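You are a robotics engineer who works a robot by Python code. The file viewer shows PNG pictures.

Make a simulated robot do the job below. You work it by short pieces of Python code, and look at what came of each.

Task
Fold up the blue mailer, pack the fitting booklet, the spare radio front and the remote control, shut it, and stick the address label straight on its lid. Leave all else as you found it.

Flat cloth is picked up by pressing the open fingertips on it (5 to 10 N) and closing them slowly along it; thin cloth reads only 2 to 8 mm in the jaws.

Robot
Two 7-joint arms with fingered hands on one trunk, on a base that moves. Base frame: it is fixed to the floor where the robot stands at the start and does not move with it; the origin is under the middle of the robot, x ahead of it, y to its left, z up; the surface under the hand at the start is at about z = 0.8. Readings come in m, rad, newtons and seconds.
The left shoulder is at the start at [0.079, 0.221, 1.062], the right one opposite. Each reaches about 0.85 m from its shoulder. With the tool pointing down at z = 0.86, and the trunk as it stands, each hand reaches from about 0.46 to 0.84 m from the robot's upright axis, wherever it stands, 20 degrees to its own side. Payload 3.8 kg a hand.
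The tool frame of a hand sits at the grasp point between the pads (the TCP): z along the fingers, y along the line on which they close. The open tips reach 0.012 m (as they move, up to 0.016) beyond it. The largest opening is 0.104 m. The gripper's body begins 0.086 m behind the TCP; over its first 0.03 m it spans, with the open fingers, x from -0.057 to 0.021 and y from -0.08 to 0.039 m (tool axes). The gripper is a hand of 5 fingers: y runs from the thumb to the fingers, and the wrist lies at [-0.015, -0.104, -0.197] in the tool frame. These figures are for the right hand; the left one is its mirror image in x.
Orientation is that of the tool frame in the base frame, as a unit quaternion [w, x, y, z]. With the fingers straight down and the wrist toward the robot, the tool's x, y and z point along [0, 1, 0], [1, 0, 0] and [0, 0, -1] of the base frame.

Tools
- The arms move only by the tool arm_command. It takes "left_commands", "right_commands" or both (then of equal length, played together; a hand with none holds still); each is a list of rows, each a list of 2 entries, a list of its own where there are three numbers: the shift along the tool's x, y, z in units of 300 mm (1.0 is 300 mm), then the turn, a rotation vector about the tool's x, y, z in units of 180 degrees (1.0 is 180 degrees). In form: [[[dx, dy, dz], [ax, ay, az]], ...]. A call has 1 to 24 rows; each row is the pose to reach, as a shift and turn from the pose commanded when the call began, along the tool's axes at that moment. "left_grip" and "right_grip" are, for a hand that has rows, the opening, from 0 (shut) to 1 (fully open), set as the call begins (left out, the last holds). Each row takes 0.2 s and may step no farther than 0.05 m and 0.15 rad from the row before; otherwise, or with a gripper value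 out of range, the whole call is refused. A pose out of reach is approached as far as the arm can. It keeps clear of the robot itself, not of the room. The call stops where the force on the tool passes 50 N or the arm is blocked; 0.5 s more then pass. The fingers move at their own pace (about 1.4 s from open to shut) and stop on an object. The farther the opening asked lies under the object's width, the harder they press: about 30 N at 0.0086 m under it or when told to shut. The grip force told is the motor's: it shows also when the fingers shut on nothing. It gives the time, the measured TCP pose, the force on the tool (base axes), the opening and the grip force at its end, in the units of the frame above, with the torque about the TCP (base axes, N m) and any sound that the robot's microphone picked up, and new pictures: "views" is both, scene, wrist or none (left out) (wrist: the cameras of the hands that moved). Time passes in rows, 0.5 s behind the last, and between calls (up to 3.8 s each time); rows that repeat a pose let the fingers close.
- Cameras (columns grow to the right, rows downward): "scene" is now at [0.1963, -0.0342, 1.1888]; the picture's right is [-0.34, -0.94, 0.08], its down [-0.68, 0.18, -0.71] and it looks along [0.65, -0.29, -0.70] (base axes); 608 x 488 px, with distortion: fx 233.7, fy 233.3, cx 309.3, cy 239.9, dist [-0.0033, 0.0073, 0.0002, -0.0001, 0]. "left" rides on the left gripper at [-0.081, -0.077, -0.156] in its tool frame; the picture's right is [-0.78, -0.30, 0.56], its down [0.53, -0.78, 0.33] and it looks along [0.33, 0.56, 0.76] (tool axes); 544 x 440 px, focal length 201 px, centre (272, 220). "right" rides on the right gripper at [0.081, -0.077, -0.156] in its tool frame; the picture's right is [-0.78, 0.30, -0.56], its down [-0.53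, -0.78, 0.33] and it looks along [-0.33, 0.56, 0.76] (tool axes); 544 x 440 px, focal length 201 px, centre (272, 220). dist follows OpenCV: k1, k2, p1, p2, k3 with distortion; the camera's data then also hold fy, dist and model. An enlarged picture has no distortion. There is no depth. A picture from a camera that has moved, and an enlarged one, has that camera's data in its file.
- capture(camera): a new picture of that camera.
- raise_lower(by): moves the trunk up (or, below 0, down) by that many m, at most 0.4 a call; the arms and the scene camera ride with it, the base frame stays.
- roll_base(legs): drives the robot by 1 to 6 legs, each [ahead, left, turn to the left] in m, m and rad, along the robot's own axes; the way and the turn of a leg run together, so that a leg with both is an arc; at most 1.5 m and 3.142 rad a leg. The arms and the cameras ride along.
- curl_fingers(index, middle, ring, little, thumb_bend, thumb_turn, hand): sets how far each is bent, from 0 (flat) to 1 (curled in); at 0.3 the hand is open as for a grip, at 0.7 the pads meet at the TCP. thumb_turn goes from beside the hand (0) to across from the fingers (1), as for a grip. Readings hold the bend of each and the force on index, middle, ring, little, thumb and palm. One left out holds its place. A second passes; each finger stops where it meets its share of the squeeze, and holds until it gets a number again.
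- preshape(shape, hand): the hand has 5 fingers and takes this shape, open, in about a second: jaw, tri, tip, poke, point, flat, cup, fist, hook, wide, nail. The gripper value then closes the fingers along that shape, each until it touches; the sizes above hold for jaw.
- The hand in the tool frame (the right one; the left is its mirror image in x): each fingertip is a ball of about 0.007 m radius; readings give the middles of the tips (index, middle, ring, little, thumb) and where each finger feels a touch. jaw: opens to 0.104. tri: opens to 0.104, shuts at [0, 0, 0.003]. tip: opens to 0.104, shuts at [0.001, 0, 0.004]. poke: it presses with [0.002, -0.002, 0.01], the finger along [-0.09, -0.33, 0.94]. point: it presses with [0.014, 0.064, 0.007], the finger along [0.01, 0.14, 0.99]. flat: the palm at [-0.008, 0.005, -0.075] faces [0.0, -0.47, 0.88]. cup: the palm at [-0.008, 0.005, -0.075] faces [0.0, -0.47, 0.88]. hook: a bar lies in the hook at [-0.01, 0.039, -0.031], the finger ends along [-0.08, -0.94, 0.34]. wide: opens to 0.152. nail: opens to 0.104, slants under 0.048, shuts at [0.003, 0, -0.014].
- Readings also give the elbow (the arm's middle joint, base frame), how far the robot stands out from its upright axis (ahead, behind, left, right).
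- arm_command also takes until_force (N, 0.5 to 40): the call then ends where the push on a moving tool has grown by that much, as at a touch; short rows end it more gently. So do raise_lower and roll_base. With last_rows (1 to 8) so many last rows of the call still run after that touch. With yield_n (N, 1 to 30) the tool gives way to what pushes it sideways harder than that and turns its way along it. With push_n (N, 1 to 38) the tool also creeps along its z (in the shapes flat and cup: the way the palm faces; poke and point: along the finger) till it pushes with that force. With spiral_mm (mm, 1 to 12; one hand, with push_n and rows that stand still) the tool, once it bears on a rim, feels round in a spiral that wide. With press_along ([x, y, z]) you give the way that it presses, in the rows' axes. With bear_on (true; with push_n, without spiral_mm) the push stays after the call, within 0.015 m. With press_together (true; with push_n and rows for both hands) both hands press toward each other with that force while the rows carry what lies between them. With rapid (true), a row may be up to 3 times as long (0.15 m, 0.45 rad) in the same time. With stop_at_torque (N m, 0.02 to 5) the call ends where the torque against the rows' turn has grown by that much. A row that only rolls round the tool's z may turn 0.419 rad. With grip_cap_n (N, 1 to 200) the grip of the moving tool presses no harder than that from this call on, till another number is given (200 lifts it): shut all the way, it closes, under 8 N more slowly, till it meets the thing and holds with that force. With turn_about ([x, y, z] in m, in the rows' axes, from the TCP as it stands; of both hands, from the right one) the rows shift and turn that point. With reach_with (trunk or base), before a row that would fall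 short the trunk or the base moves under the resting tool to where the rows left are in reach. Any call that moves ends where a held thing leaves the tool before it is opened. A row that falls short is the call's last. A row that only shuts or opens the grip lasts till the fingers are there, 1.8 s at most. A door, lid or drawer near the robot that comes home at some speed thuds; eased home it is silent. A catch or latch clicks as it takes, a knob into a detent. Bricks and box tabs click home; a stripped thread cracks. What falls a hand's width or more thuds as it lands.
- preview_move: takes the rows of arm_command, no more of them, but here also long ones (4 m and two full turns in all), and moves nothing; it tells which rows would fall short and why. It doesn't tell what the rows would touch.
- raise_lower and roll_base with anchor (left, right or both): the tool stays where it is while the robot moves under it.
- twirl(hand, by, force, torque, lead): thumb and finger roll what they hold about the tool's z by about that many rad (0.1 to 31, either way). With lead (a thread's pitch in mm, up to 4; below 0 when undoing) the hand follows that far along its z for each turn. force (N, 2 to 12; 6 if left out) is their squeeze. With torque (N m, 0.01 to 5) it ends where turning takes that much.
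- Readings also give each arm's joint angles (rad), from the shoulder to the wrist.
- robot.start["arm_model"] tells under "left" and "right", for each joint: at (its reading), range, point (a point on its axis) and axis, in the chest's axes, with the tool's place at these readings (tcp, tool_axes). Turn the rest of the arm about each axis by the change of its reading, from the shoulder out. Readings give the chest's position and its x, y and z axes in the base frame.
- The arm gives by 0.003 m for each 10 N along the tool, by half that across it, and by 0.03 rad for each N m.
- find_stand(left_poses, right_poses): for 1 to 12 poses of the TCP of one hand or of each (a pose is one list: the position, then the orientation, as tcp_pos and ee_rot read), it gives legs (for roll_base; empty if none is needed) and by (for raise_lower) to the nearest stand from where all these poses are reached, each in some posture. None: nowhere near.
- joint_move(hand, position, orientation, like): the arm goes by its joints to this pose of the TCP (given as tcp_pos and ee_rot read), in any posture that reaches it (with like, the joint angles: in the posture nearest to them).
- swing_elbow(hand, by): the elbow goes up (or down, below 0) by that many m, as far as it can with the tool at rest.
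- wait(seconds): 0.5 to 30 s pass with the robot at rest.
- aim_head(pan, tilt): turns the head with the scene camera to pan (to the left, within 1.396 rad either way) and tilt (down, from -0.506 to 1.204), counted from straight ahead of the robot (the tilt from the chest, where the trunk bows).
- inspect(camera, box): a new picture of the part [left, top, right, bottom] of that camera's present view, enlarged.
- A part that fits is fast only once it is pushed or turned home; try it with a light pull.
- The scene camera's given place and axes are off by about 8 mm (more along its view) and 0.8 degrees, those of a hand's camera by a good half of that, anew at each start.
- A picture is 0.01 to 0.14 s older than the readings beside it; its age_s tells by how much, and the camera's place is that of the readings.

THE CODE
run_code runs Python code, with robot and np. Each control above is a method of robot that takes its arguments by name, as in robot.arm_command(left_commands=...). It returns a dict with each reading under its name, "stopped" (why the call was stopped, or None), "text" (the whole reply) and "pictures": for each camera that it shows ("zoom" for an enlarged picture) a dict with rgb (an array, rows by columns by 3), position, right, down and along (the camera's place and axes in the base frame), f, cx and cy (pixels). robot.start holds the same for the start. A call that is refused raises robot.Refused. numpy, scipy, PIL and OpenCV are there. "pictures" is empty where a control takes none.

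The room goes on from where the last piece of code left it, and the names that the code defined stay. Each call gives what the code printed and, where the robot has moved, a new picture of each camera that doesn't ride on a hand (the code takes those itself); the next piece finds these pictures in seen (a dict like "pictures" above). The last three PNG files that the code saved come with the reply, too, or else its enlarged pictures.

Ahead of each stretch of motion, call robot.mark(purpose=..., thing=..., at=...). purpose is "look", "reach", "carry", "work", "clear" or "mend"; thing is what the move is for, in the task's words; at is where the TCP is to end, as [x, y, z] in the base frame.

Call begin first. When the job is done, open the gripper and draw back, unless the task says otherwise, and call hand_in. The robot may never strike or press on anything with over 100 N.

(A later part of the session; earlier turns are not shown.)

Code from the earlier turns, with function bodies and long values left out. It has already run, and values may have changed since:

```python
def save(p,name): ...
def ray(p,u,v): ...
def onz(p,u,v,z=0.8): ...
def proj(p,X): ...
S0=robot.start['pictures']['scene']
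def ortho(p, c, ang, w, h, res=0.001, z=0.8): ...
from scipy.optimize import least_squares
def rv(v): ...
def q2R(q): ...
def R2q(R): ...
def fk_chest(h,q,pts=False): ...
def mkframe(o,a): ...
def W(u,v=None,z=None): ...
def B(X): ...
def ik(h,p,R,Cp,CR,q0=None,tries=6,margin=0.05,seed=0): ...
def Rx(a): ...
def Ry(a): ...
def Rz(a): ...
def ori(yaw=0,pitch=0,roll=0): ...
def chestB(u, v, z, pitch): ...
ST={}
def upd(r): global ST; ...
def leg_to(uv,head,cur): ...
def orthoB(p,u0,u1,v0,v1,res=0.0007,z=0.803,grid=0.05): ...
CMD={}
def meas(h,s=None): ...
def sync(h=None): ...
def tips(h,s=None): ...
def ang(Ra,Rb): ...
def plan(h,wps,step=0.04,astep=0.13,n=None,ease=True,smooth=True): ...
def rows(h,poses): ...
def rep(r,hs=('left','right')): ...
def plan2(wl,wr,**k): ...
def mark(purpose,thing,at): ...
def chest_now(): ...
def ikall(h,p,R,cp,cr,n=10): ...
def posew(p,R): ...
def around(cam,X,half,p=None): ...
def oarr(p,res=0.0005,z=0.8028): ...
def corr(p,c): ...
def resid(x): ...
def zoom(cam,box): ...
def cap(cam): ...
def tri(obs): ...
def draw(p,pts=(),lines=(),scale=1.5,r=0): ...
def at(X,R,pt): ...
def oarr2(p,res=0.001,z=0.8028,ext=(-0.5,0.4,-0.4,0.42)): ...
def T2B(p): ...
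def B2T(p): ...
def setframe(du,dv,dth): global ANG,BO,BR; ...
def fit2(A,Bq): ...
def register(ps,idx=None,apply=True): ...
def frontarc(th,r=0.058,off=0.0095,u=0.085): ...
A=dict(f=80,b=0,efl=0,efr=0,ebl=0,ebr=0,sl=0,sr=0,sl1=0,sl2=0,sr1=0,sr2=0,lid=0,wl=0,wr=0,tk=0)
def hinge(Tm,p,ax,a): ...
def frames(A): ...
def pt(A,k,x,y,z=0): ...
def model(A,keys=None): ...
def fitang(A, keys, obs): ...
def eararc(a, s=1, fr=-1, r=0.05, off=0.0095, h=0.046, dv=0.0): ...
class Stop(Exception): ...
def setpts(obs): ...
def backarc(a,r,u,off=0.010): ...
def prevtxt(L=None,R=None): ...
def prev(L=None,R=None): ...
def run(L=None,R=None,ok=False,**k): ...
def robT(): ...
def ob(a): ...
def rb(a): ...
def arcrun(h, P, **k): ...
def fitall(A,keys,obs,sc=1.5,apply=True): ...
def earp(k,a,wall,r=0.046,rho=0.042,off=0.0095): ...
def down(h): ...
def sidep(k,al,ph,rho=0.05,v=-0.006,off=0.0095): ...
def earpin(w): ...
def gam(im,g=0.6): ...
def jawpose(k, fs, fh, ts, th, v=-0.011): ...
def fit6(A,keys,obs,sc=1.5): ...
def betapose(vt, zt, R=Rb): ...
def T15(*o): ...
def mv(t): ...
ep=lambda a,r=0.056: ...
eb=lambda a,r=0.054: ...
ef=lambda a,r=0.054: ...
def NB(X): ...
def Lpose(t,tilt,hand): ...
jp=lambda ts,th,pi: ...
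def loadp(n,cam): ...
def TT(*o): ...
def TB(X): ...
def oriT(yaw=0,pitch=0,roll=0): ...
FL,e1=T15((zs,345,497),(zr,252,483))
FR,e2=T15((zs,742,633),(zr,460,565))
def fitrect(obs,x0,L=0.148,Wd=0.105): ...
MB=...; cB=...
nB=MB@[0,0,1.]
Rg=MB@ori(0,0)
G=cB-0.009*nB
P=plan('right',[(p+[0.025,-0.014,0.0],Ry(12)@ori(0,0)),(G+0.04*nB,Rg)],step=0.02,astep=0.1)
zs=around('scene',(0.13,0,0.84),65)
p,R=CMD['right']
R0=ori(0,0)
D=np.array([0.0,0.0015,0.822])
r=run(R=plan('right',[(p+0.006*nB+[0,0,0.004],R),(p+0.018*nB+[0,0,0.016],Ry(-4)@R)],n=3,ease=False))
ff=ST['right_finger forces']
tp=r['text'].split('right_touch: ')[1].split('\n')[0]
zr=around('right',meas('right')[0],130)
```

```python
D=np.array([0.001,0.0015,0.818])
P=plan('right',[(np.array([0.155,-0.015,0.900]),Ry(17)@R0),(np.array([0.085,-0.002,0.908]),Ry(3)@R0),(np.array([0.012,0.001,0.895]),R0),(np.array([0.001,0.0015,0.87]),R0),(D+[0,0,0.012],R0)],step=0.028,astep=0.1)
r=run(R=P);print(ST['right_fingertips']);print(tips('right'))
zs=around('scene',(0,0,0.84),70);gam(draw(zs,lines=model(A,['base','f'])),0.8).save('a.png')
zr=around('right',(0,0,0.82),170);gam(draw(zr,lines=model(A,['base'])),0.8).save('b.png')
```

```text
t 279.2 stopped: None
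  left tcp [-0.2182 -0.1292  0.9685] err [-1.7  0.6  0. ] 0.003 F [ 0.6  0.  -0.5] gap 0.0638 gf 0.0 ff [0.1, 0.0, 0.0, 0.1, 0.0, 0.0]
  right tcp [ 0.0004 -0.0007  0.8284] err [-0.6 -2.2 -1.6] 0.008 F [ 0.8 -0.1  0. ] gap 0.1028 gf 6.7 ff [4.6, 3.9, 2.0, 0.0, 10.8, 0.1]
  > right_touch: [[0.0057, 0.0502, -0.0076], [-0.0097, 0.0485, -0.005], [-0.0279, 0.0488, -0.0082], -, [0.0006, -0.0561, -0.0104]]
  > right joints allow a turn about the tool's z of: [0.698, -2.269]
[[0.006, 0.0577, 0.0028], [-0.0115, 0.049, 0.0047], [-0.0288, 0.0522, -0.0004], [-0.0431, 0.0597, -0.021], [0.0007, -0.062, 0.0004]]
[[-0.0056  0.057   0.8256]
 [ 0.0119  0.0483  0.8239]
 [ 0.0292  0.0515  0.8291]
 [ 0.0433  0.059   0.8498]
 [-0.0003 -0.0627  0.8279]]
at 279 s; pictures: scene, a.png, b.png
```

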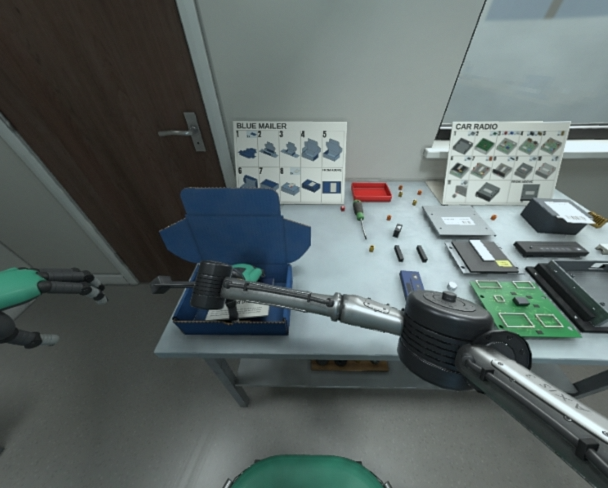

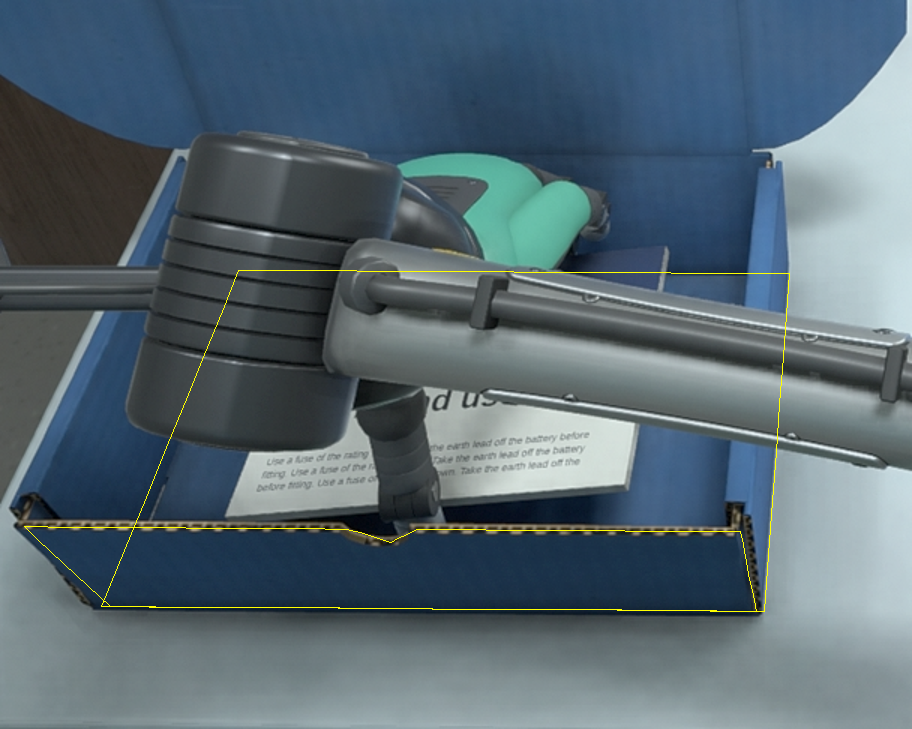

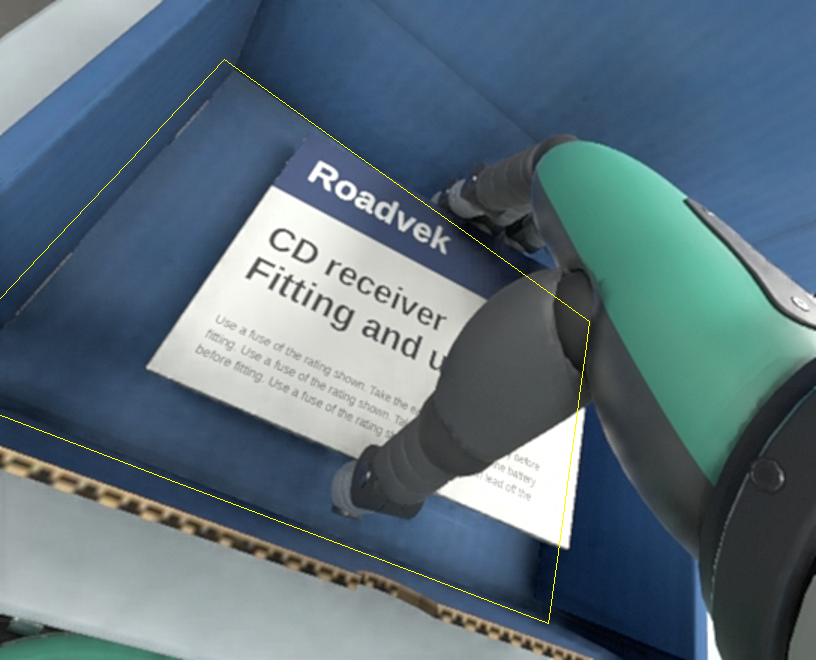

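```python
p,R=CMD['right'];q=(p+[0,0.0012,-0.0112],R)
r=run(R=plan('right',[q],n=2,ease=False),quiet=True)
mark('clear','fitting booklet',q[0])
r=run(R=[q]*3,rg=0.725,ok=True);print(tips('right'))
zr=around('right',(0,0,0.82),170);gam(draw(zr,lines=model(A,['base'])),0.8).save('b.png')
```

```text
t 281.5 stopped: None
  left tcp [-0.2181 -0.1293  0.9686] err [-1.5  0.4  0.1] 0.003 F [-0.3 -0.1 -0.4] gap 0.0638 gf 0.1 ff [0.1, 0.0, 0.1, 0.1, 0.0, 0.1]
  right tcp [0.0009 0.0029 0.8171] err [-0.1  0.2 -1.7] 0.007 F [ 0.4 -1.  -0.2] gap 0.1062 gf 0.1 ff [0.1, 0.7, 0.0, 0.0, 0.1, 0.0]
  > right_touch: [-, [-0.011, 0.0725, -0.0109], -, -, -]
  > right joints allow a turn about the tool's z of: [0.698, -2.269]
[[-0.005   0.0606  0.8142]
 [ 0.0127  0.0618  0.8125]
 [ 0.0287  0.0643  0.8178]
 [ 0.0436  0.0624  0.8389]
 [ 0.0001 -0.0591  0.8168]]
at 282 s; pictures: scene, b.png
```

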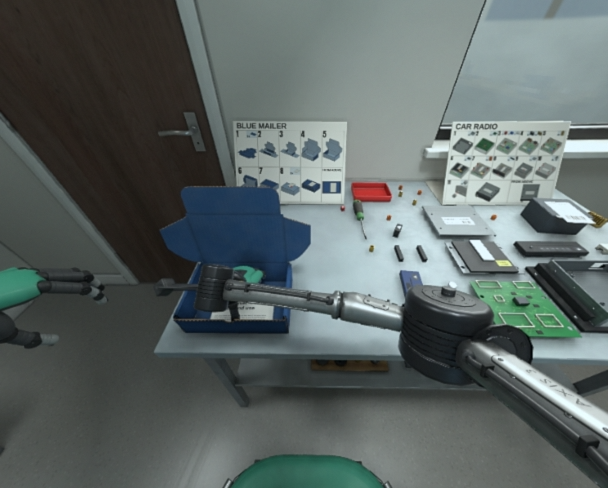

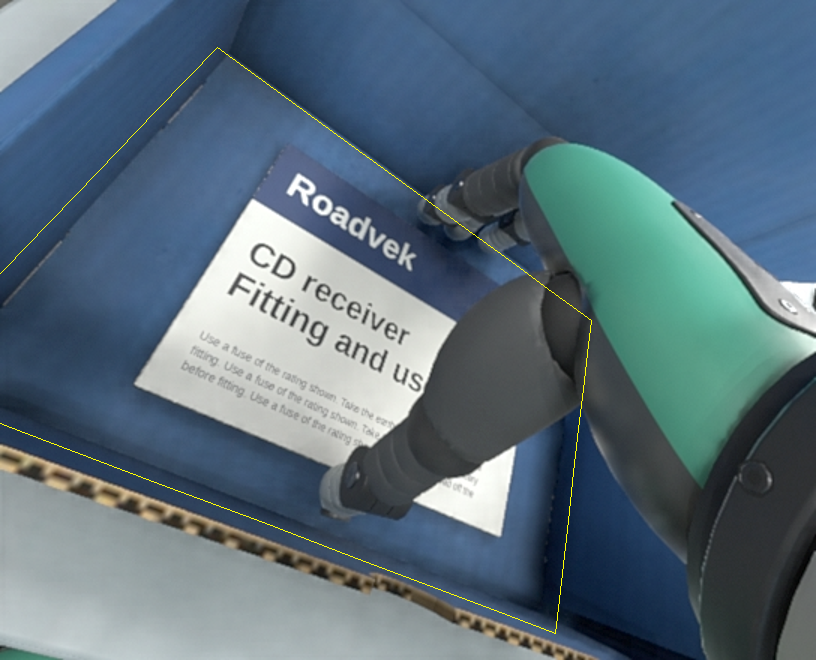

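```python
p,R=CMD['right']
RF=np.array([0.321,-0.055,0.813]);Rg=oriT(85.2,0);G=TB(RF)
mark('reach','spare radio front',G)
P=plan('right',[(p+[0,-0.003,0.03],R),(p+[0.004,-0.006,0.085],R),(np.array([0.17,-0.012,0.925]),ori(25,0)),(G+[-0.05,0,0.085],oriT(78,0)),(G+[0,0,0.05],Rg)])
r=run(R=P,rg=0.52,grip_cap_n=20);print(ST['right_finger_gap'])
zr=around('right',G,150);draw(zr).save('a.png')
zs=around('scene',G,60);draw(zs).save('b.png')
zs0=around('scene',(0,0,0.86),85);gam(draw(zs0,lines=model(A,['base','f','b'])),0.8).save('c.png')
```

```text
t 285.5 stopped: None
  left tcp [-0.218  -0.1292  0.9685] err [-1.5  0.5  0. ] 0.003 F [ 0.5 -0.  -0.2] gap 0.0638 gf 0.1 ff [0.1, 0.0, 0.1, 0.0, 0.0, 0.1]
  right tcp [0.4322 0.0132 0.8621] err [-3.5 -1.8 -0.9] 0.003 F [-0.5 -0.2 -0.6] gap 0.0773 gf 0.2 ff [0.0, 0.0, 0.0, 0.0, 0.0, 0.1]
  > right joints allow a turn about the tool's z of: [3.665, -2.094]
0.0773
at 285 s; pictures: scene, a.png, b.png, c.png
```

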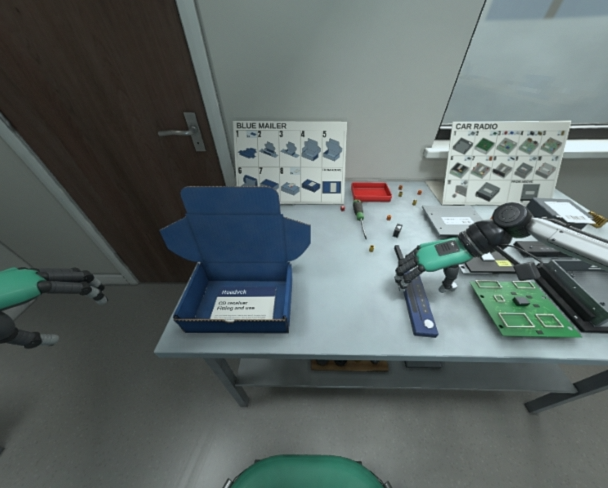

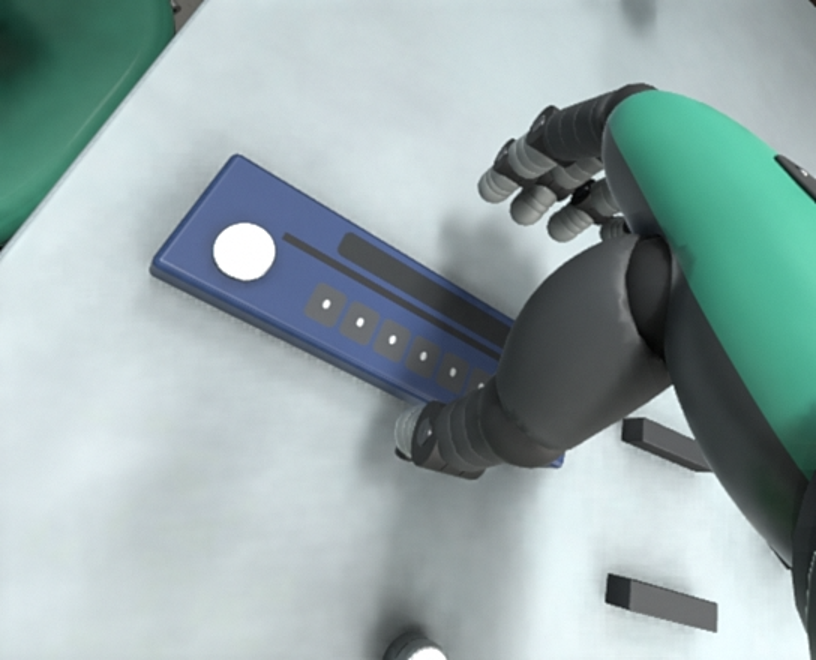

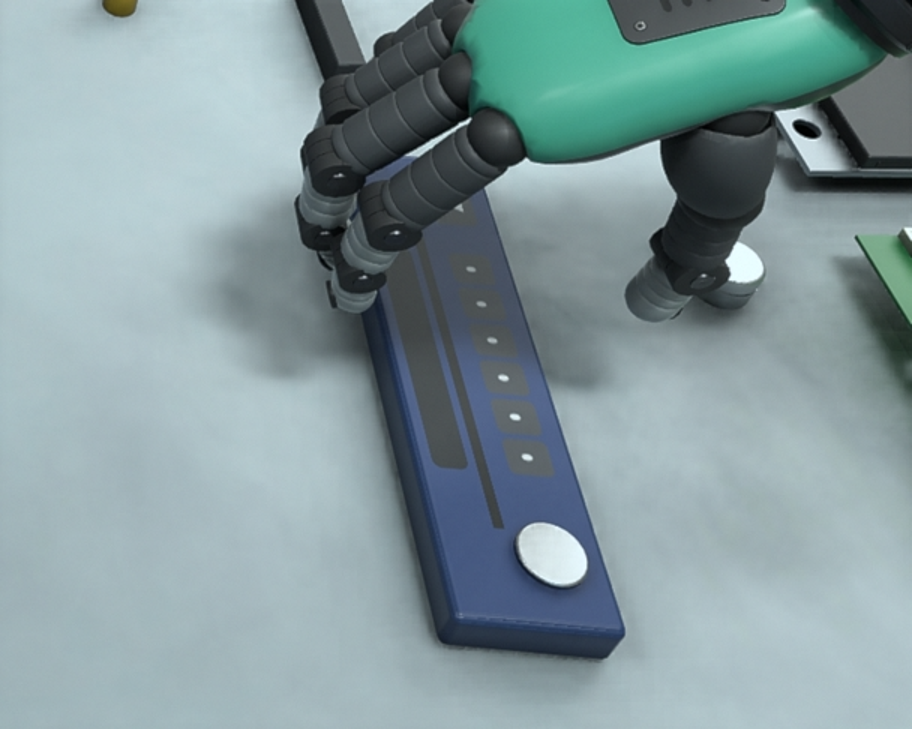

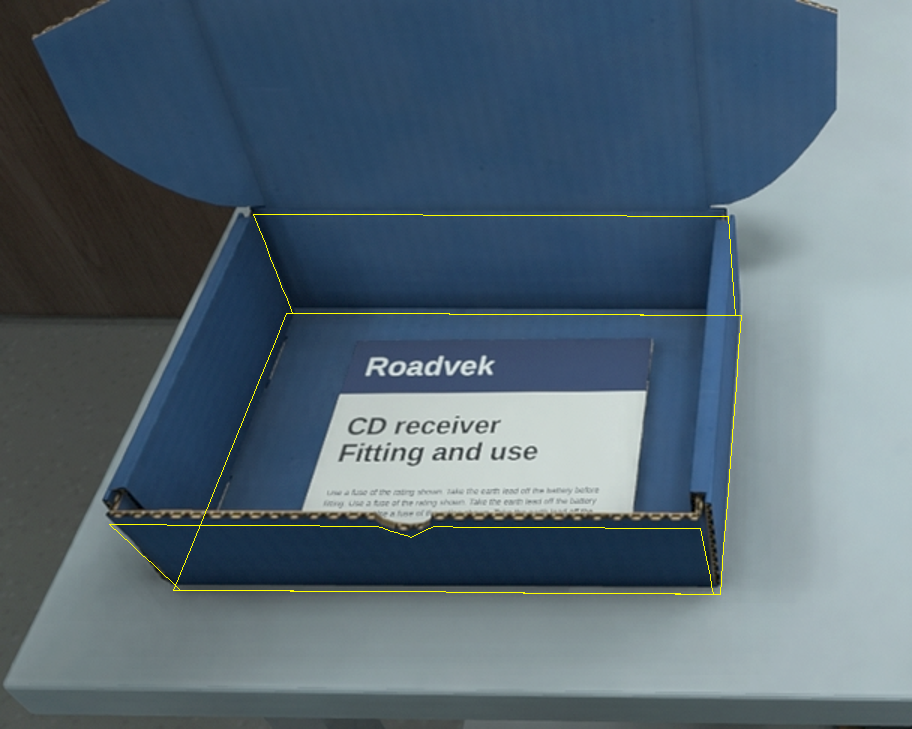

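```python
obs=[(zs0,704,516,'f',115,-144.5),(zs0,404,527,'f',0,-134),(zs0,109,514,'f',-115,-144.5),(zs0,170,585,'base',-118,-75),(zs0,720,586,'base',118,-75),(zs0,837,11,'wr',168.5,259),(zs0,33,38,'wl',-168.5,259),(zs0,712,503,'sr',189,-75),(zs0,103,501,'sl',-189,-75),(zs0,734,217,'sr',189,75),(zs0,237,214,'sl',-189,75)]
fitall(A,['f','b','wl','wr'],obs)
print('FL',TT((zr,237,155),(zs,457,616)),'FR',TT((zr,155,261),(zs,624,631)))
G=TB((0.321,-0.0555,0.813))
sync('right')
r=run(R=plan('right',[(G+[0,0,0.02],Rg),(G,Rg)],step=0.018),quiet=True)
r=run(R=[(G,Rg)]*4,rg=0.0,grip_cap_n=20,ok=True);print([np.round(B2T(t),4) for t in tips('right')])
zr=around('right',G,150);draw(zr).save('a.png')
P07=loadp('007_zoom','scene');draw(P07).save('b.png')
```

```text
[-1.9  3.7  0.3] {'f': 84.9, 'b': 86.4, 'wl': 12.8, 'wr': -6.2} res mm [-2.4  0.1  2.6 -0.1  0.4  0.4  0.9  0.3 -1.1  0.4 -1.2  0.1  0.5  0.2 -2.2 -0.1  1.8  0.2 -2.  -0.2  2.1  0.8]
box in table frame [-0.1167 -0.0681] 0.5051030970706472
FL (array([ 0.2885, -0.1442,  0.8192]), [0.3, 0.3]) FR (array([ 0.3356, -0.1485,  0.8201]), [0.5, 0.5])
t 288.8 stopped: None
  left tcp [-0.2167 -0.1318  0.9686] err [-1.5  0.6  0.1] 0.003 F [ 0.8  0.5 -0.7] gap 0.0638 gf 0.1 ff [0.1, 0.0, 0.1, 0.1, 0.1, 0.0]
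  right tcp [0.44   0.0102 0.8148] err [2.3 1.5 1.8] 0.009 F [-0.6  1.1  0.2] gap 0.0429 gf 19.7 ff [10.5, 5.4, 2.6, 0.0, 18.4, 0.0]
  > right_touch: [[0.0062, 0.0254, 0.004], [-0.0108, 0.0255, 0.0039], [-0.0267, 0.0248, 0.0002], -, [0.0013, -0.026, 0.0033]]
  > right joints allow a turn about the tool's z of: [3.84, -1.92]
[array([ 0.2929, -0.0578,  0.8104]), array([ 0.2944, -0.0402,  0.8101]), array([ 0.2966, -0.0248,  0.8144]), array([ 0.3002, -0.0097,  0.8269]), array([ 0.3543, -0.0569,  0.8117])]
at 289 s; pictures: scene, a.png, b.png
```

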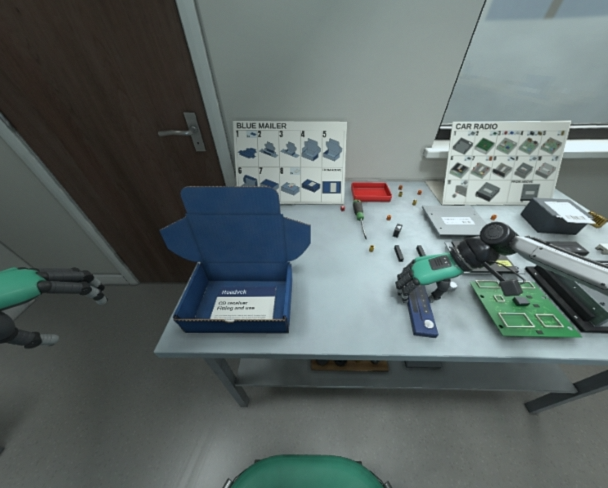

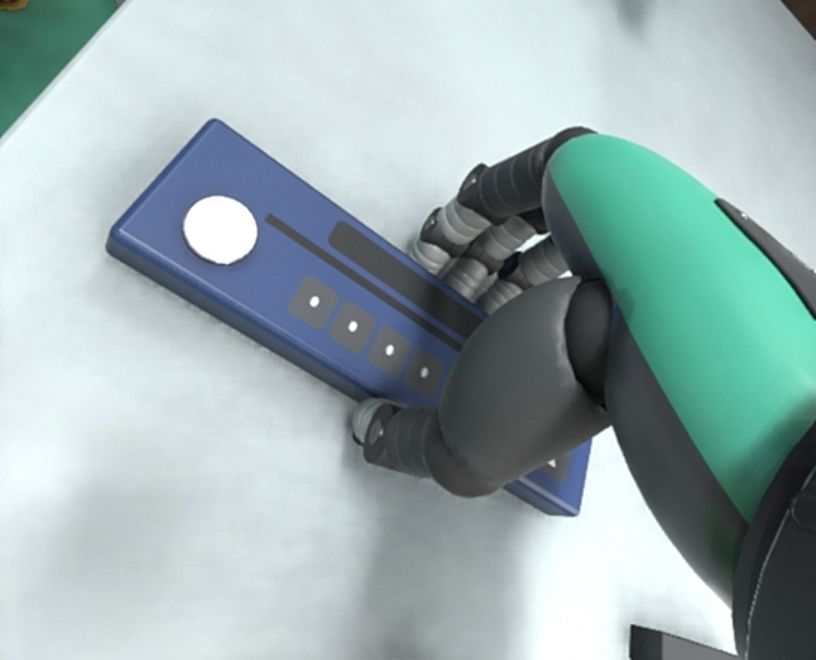

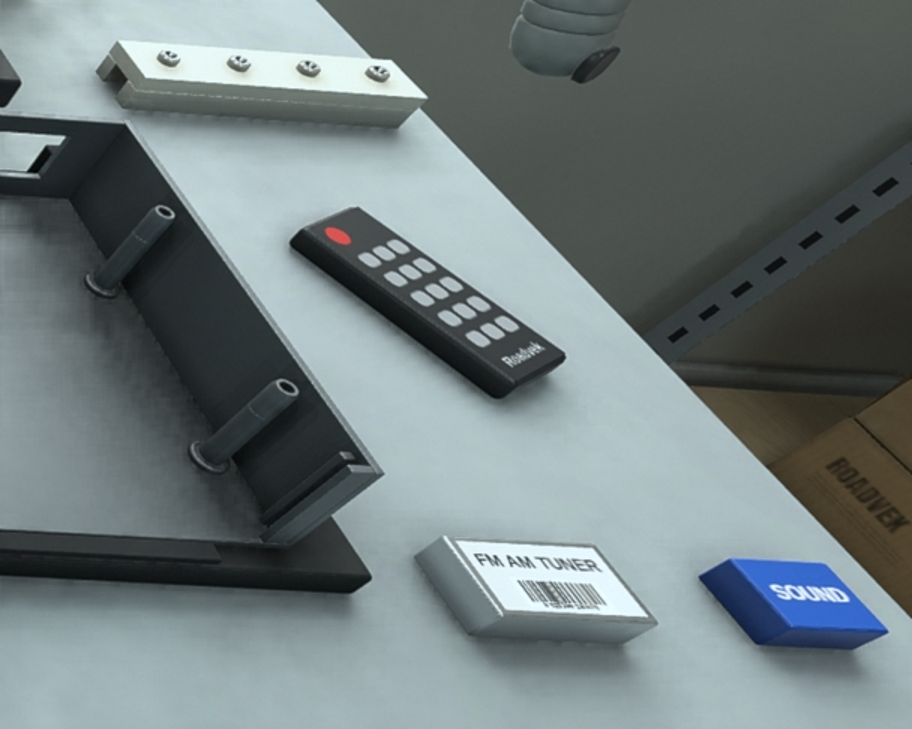

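```python
for z in (0.810,0.813):
    Q=[B2T(B(onz(P07,u/1.5,v/1.5,z))) for u,v in ((304,228),(358,207),(567,356),(515,384))]
    print(z,np.round(Q,4),[round(float(np.linalg.norm(Q[i]-Q[(i+1)%4])),4) for i in range(4)])
print([B2T(B(onz(P07,u/1.5,v/1.5,0.8))) for u,v in ((289,244),(499,399))])
print([np.round(B2T(B(onz(zr,u/1.5,v/1.5,0.8175))),4) for u,v in ((215,118),(110,236),(580,513))], B2T(meas('right')[0]))
```

```text
0.81 [[ 0.9803  0.0387  0.81  ]
 [ 1.0147  0.0541  0.81  ]
 [ 1.0519 -0.0246  0.81  ]
 [ 1.0181 -0.0405  0.81  ]] [0.0377, 0.0871, 0.0373, 0.0878]
0.813 [[ 0.9763  0.0356  0.813 ]
 [ 1.0104  0.0509  0.813 ]
 [ 1.0473 -0.0272  0.813 ]
 [ 1.0138 -0.043   0.813 ]] [0.0374, 0.0864, 0.037, 0.0871]
[array([0.9802, 0.0384, 0.8   ]), array([ 1.0198, -0.0404,  0.8   ])]
[array([ 0.2884, -0.1425,  0.8175]), array([ 0.3372, -0.1483,  0.8175]), array([0.3566, 0.0298, 0.8175])] [ 0.3233 -0.054   0.8148]
at 289 s; pictures: none, as the robot has not moved
```

```python
sync('right');p,R=CMD['right'];R0=ori(1.4,0)
D=np.array([0.002,0.0175,0.8216])
mark('carry','spare radio front',D)
r=run(R=plan('right',[(p+[0,0,0.008],R),(p+[-0.002,0,0.03],R)],n=3,ease=False),quiet=True)
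print(ST['right_finger forces'],r['text'].split('right_touch: ')[1].split('\n')[0],ST['right_ft_force'])
P=plan('right',[(p+[-0.05,-0.004,0.08],ori(65,0)),(np.array([0.22,0.0,0.92]),ori(15,0)),(np.array([0.07,0.008,0.918]),R0),(np.array([0.004,0.014,0.897]),R0)],step=0.035,astep=0.12)
r=run(R=P)
zr=around('right',(0,0.01,0.86),170);gam(draw(zr,lines=model(A,['base'])),0.8).save('b.png')
zs=around('scene',(0,0,0.86),80);gam(draw(zs,lines=model(A,['base','f'])),0.8).save('a.png')
```

```text
[11.0, 5.9, 1.3, 0.0, 18.1, 0.0] [[0.0065, 0.025, 0.0038], [-0.0107, 0.0247, 0.0044], [-0.027, 0.0243, 0.0044], -, [-0.0006, -0.026, 0.0028]] [0.1, -0.4, -1.0]
t 293.8 stopped: None
  left tcp [-0.2168 -0.1318  0.9685] err [-1.6  0.5  0. ] 0.003 F [-0.  -0.2  0.7] gap 0.0638 gf 0.0 ff [0.0, 0.1, 0.0, 0.0, 0.0, 0.0]
  right tcp [0.0052 0.0158 0.8987] err [1.2 1.8 1.7] 0.006 F [-0.2  0.  -1. ] gap 0.0415 gf 20.2 ff [11.5, 6.2, 2.0, 0.0, 19.5, 0.0]
  > right_touch: [[0.0067, 0.0264, 0.0031], [-0.0098, 0.0246, 0.0054], [-0.0316, 0.025, 0.0073], -, [0.0001, -0.0248, 0.0025]]
  > right joints allow a turn about the tool's z of: [0.873, -2.269]
at 294 s; pictures: scene, b.png, a.png
```

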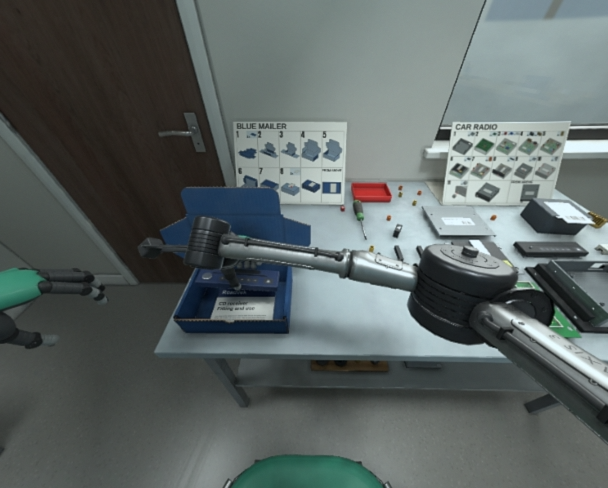

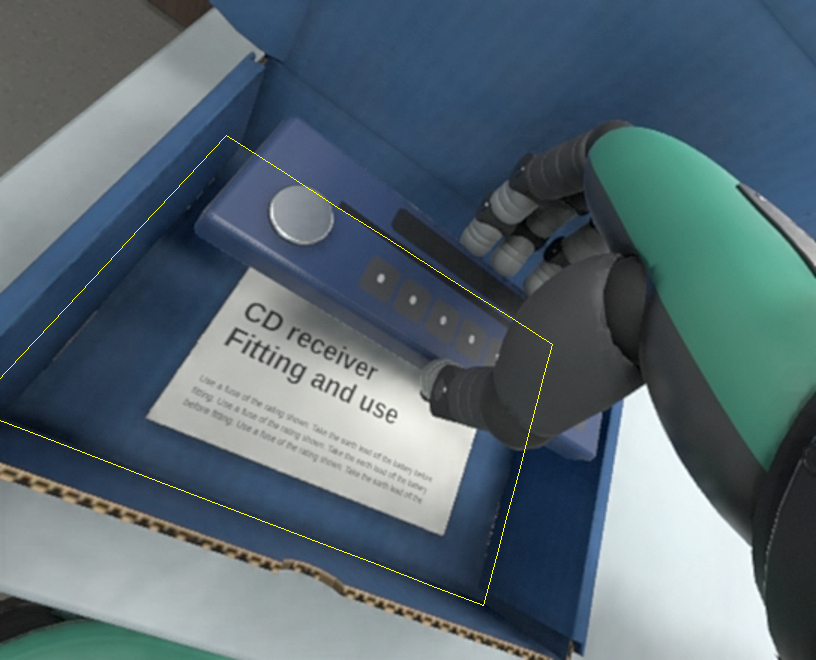

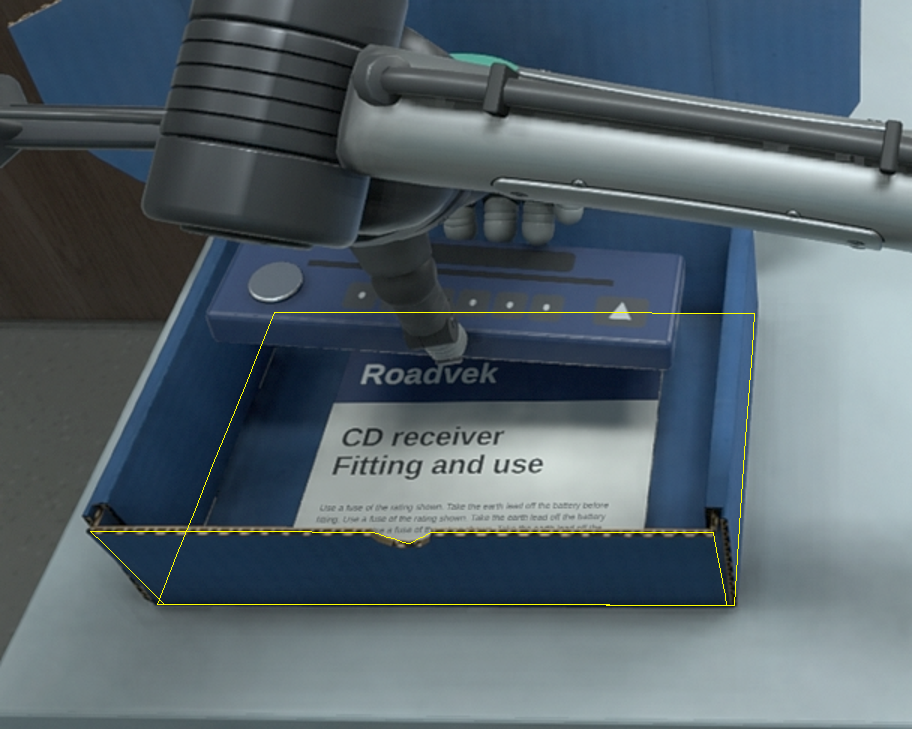

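```python
FLt=T15((zr,198,222),(zs,209,314))[0];BLt=T15((zr,298,117),(zs,237,242))[0];print(FLt,BLt)
sync('right');p,R=CMD['right']
du=-0.091-(FLt[0]+BLt[0])/2;print(du);du=float(np.clip(du,-0.008,0.004))
D=np.array([p[0]+du,0.0175,0.8216]);R0=ori(2.5,0)
r=run(R=plan('right',[(D+[0,0,0.045],R0),(D+[0,0,0.016],R0)],step=0.022),quiet=True)
r=run(R=plan('right',[(D+[0,0,-0.003],R0)],n=4,ease=False),until_force=4)
zr=around('right',(0,0.01,0.82),170);gam(draw(zr,lines=model(A,['base'])),0.8).save('b.png')
```

```text
[-0.0859 -0.01    0.9083] [-0.085   0.0304  0.9116]
-0.005545317646843406
t 296.0 stopped: stopped in row 3 (right hand): the force on the tool changed by as much as was asked; the commanded pose now lies on the row's line, as far along as the tool got
  left tcp [-0.2169 -0.1324  0.9687] err [-1.7 -0.   0.2] 0.003 F [ 0.8 -0.2  0.3] gap 0.0638 gf 0.0 ff [0.0, 0.0, 0.1, 0.0, 0.0, 0.0]
  right tcp [-0.0009  0.0176  0.835 ] err [-0.6  0.1 16.4] 0.009 F [-0.9  0.2  5.9] gap 0.039 gf 20.0 ff [15.3, 12.5, 0.1, 0.0, 17.5, 0.1]
  > right_touch: [[0.01, 0.0283, 0.0109], [-0.0078, 0.0275, 0.012], -, -, [0.0001, -0.0226, 0.0033]]
  > right joints allow a turn about the tool's z of: [0.698, -2.094]
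  > stopped in row 3 (right hand): the force on the tool changed by as much as was asked; the commanded pose now lies on the row's line, as far along as the tool got
at 296 s; pictures: scene, b.png
```

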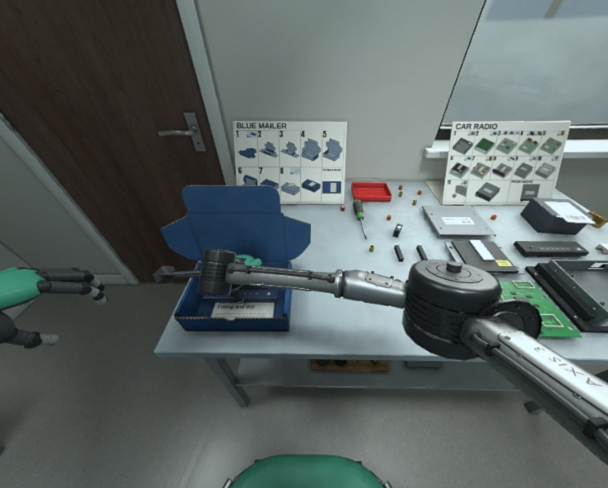

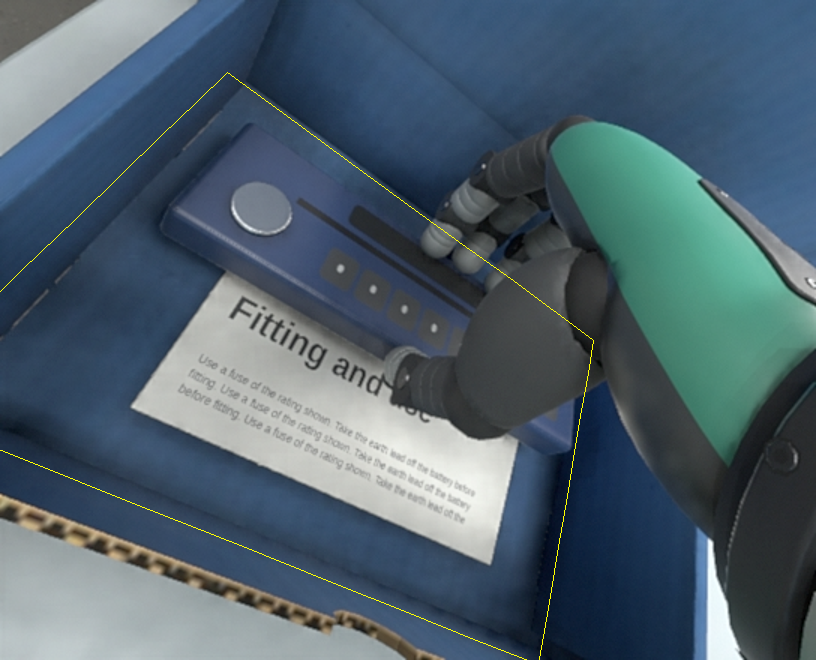

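```python
sync('right');p,R=CMD['right']
mark('clear','spare radio front',p+[0,0,0.07])
r=run(R=[(p+[0,-0.001,-0.001],R)]*2,rg=0.40,ok=True)
sync('right');p,R=CMD['right']
r=run(R=plan('right',[(p+[0,-0.006,0.03],R),(p+[0.01,-0.012,0.075],R),(p+[0.10,-0.015,0.11],ori(10,0))],step=0.035),rg=0.45,ok=True)
zr=around('right',(0,0.01,0.82),120);gam(draw(zr,lines=model(A,['base'])),0.8).save('b.png')
zs=around('scene',(0,0,0.84),80);gam(draw(zs,lines=model(A,['base','f'])),0.8).save('a.png')
```

```text
t 296.9 stopped: None
  left tcp [-0.2153 -0.133   0.9675] err [-0.1 -0.7 -1. ] 0.003 F [-0.   0.3  0. ] gap 0.0638 gf 0.1 ff [0.1, 0.0, 0.0, 0.0, 0.0, 0.0]
  right tcp [-0.0012  0.0168  0.8336] err [-0.3  0.1 -0.4] 0.002 F [-0.  -2.4  6.7] gap 0.0463 gf 0.0 ff [6.1, 2.5, 0.0, 0.0, 0.1, 0.0]
  > right_touch: [[0.0056, 0.0278, 0.009], [-0.0106, 0.0292, 0.0095], -, -, -]
  > right joints allow a turn about the tool's z of: [0.698, -2.094]
t 298.8 stopped: None
  left tcp [-0.2172 -0.1315  0.9682] err [-2.   0.8 -0.3] 0.003 F [-0.6 -0.2 -0.3] gap 0.0638 gf 0.0 ff [0.0, 0.1, 0.1, 0.1, 0.0, 0.0]
  right tcp [0.1001 0.0018 0.9404] err [ 1.4  0.1 -3.2] 0.009 F [ 0.2  0.1 -0.5] gap 0.0682 gf 0.1 ff [0.0, 0.1, 0.0, 0.1, 0.1, 0.0]
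  > right joints allow a turn about the tool's z of: [2.094, -3.142]
at 299 s; pictures: scene, b.png, a.png
```

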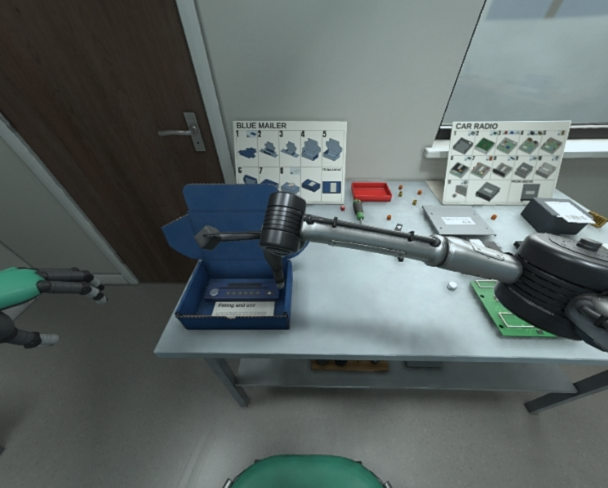

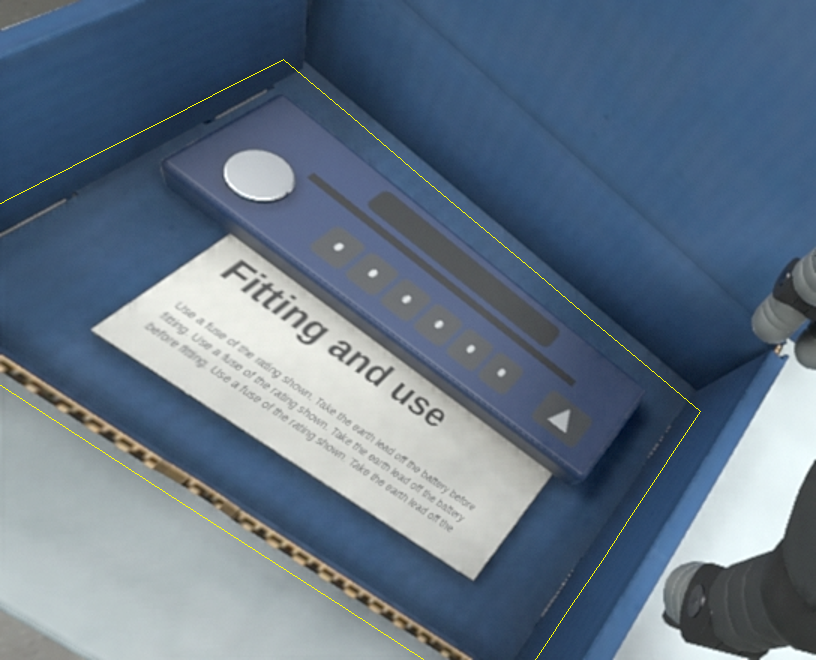

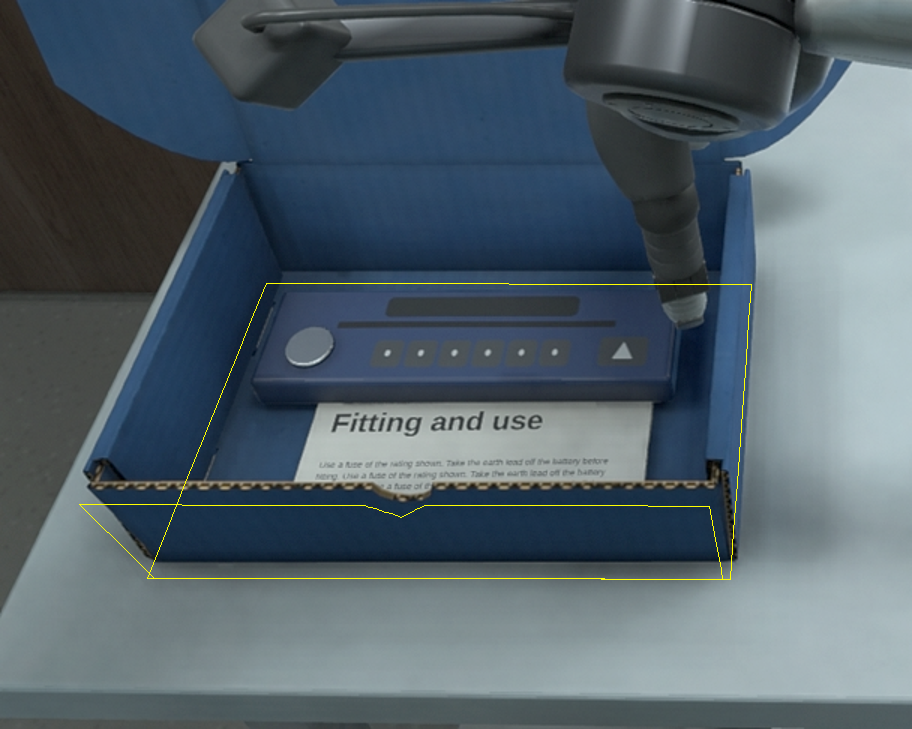

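```python
obs=[(zs,716,485,'f',115,-144.5),(zs,404,497,'f',0,-134),(zs,90,484,'f',-115,-144.5),(zs,152,560,'base',-118,-75),(zs,736,560,'base',118,-75),(zs,725,471,'sr',189,-75),(zs,83,470,'sl',-189,-75),(zs,749,171,'sr',189,75),(zs,222,168,'sl',-189,75)]
fitall(A,['f'],obs)
print([T15(*o) for o in (((zs,254,381),(zr,165,163)),((zs,284,294),(zr,283,96)),((zs,668,380),(zr,578,478)))])
print(B(onz(zr,91/1.5,329/1.5,0.8068)),B(onz(zr,474/1.5,581/1.5,0.8068)))
print(robT(),[B2T(meas(h)[0]) for h in ('left','right')],ST['stands out'])
P06=loadp('006_zoom','scene');draw(P06).save('a.png');draw(S0,scale=2).save('b.png')
```

```text
[0.1 8.5 0.1] {'f': 84.6} res mm [-1.5 -0.1  1.5 -0.1  0.   0.3  1.2  0.4 -1.5  0.4 -1.5 -0.4  1.7 -0.  -2.  -0.1  2.1  1.3]
box in table frame [-0.1166 -0.0596] 0.6360800653079425
[(array([-0.092 , -0.0069,  0.8278]), [0.0, 0.0]), (array([-0.0937,  0.0404,  0.8265]), [0.5, 0.5]), (array([ 0.0857, -0.0041,  0.8229]), [1.1, 1.1])]
[-0.0689 -0.0568  0.8068] [ 0.0793 -0.0539  0.8068]
(array([ 0.0479, -0.5333,  0.    ]), np.float64(0.3093972093706423)) [array([-0.3327, -0.2015,  0.9682]), array([-0.0166, -0.0653,  0.9404])] [0.539, 0.327, 0.538, 0.347]
at 299 s; pictures: a.png, b.png
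```

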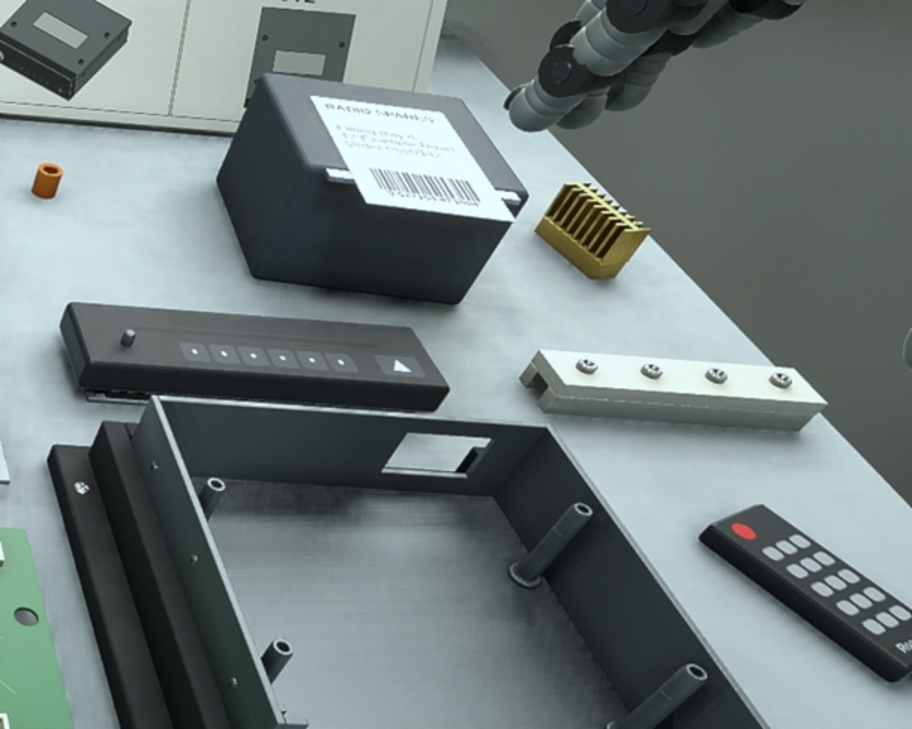

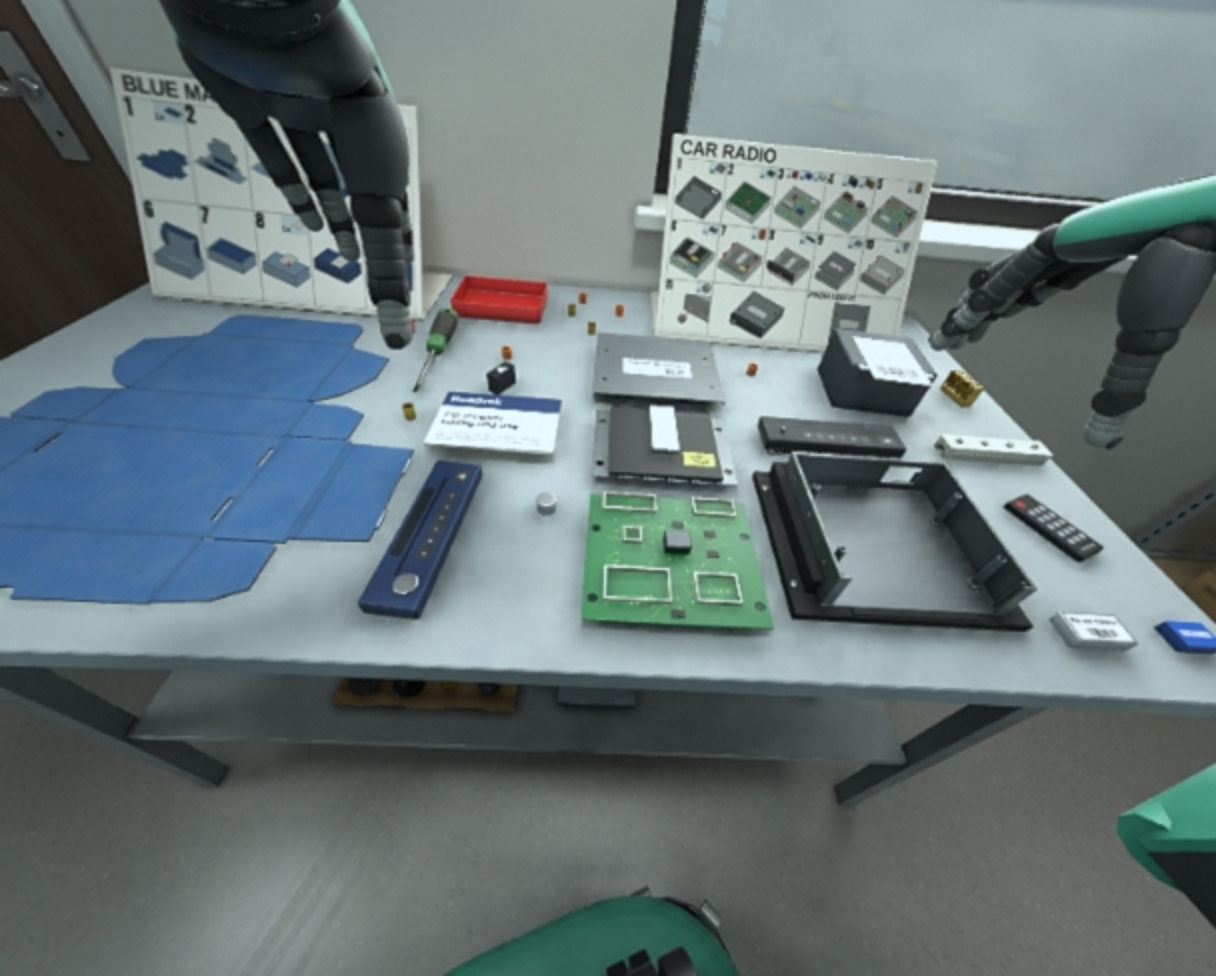

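```python
RM=np.array([1.016,0.007,0.806])
mark('reach','remote control',TB(RM))
r=upd(robot.roll_base(legs=[[0.0,-0.52,-0.005]]));print(r['stopped']);sync();print(robT())
ps=cap('scene')
z1=around('scene',TB(RM),45,ps);draw(z1).save('a.png')
z2=around('scene',TB((0.93,0.31,0.87)),35,ps);draw(z2).save('b.png')
pr=cap('right');draw(pr).save('c.png')
```

```text
None
(array([ 0.5588, -0.5291,  0.    ]), np.float64(-0.7219268218648373))
at 302 s; pictures: scene, a.png, b.png, c.png
```

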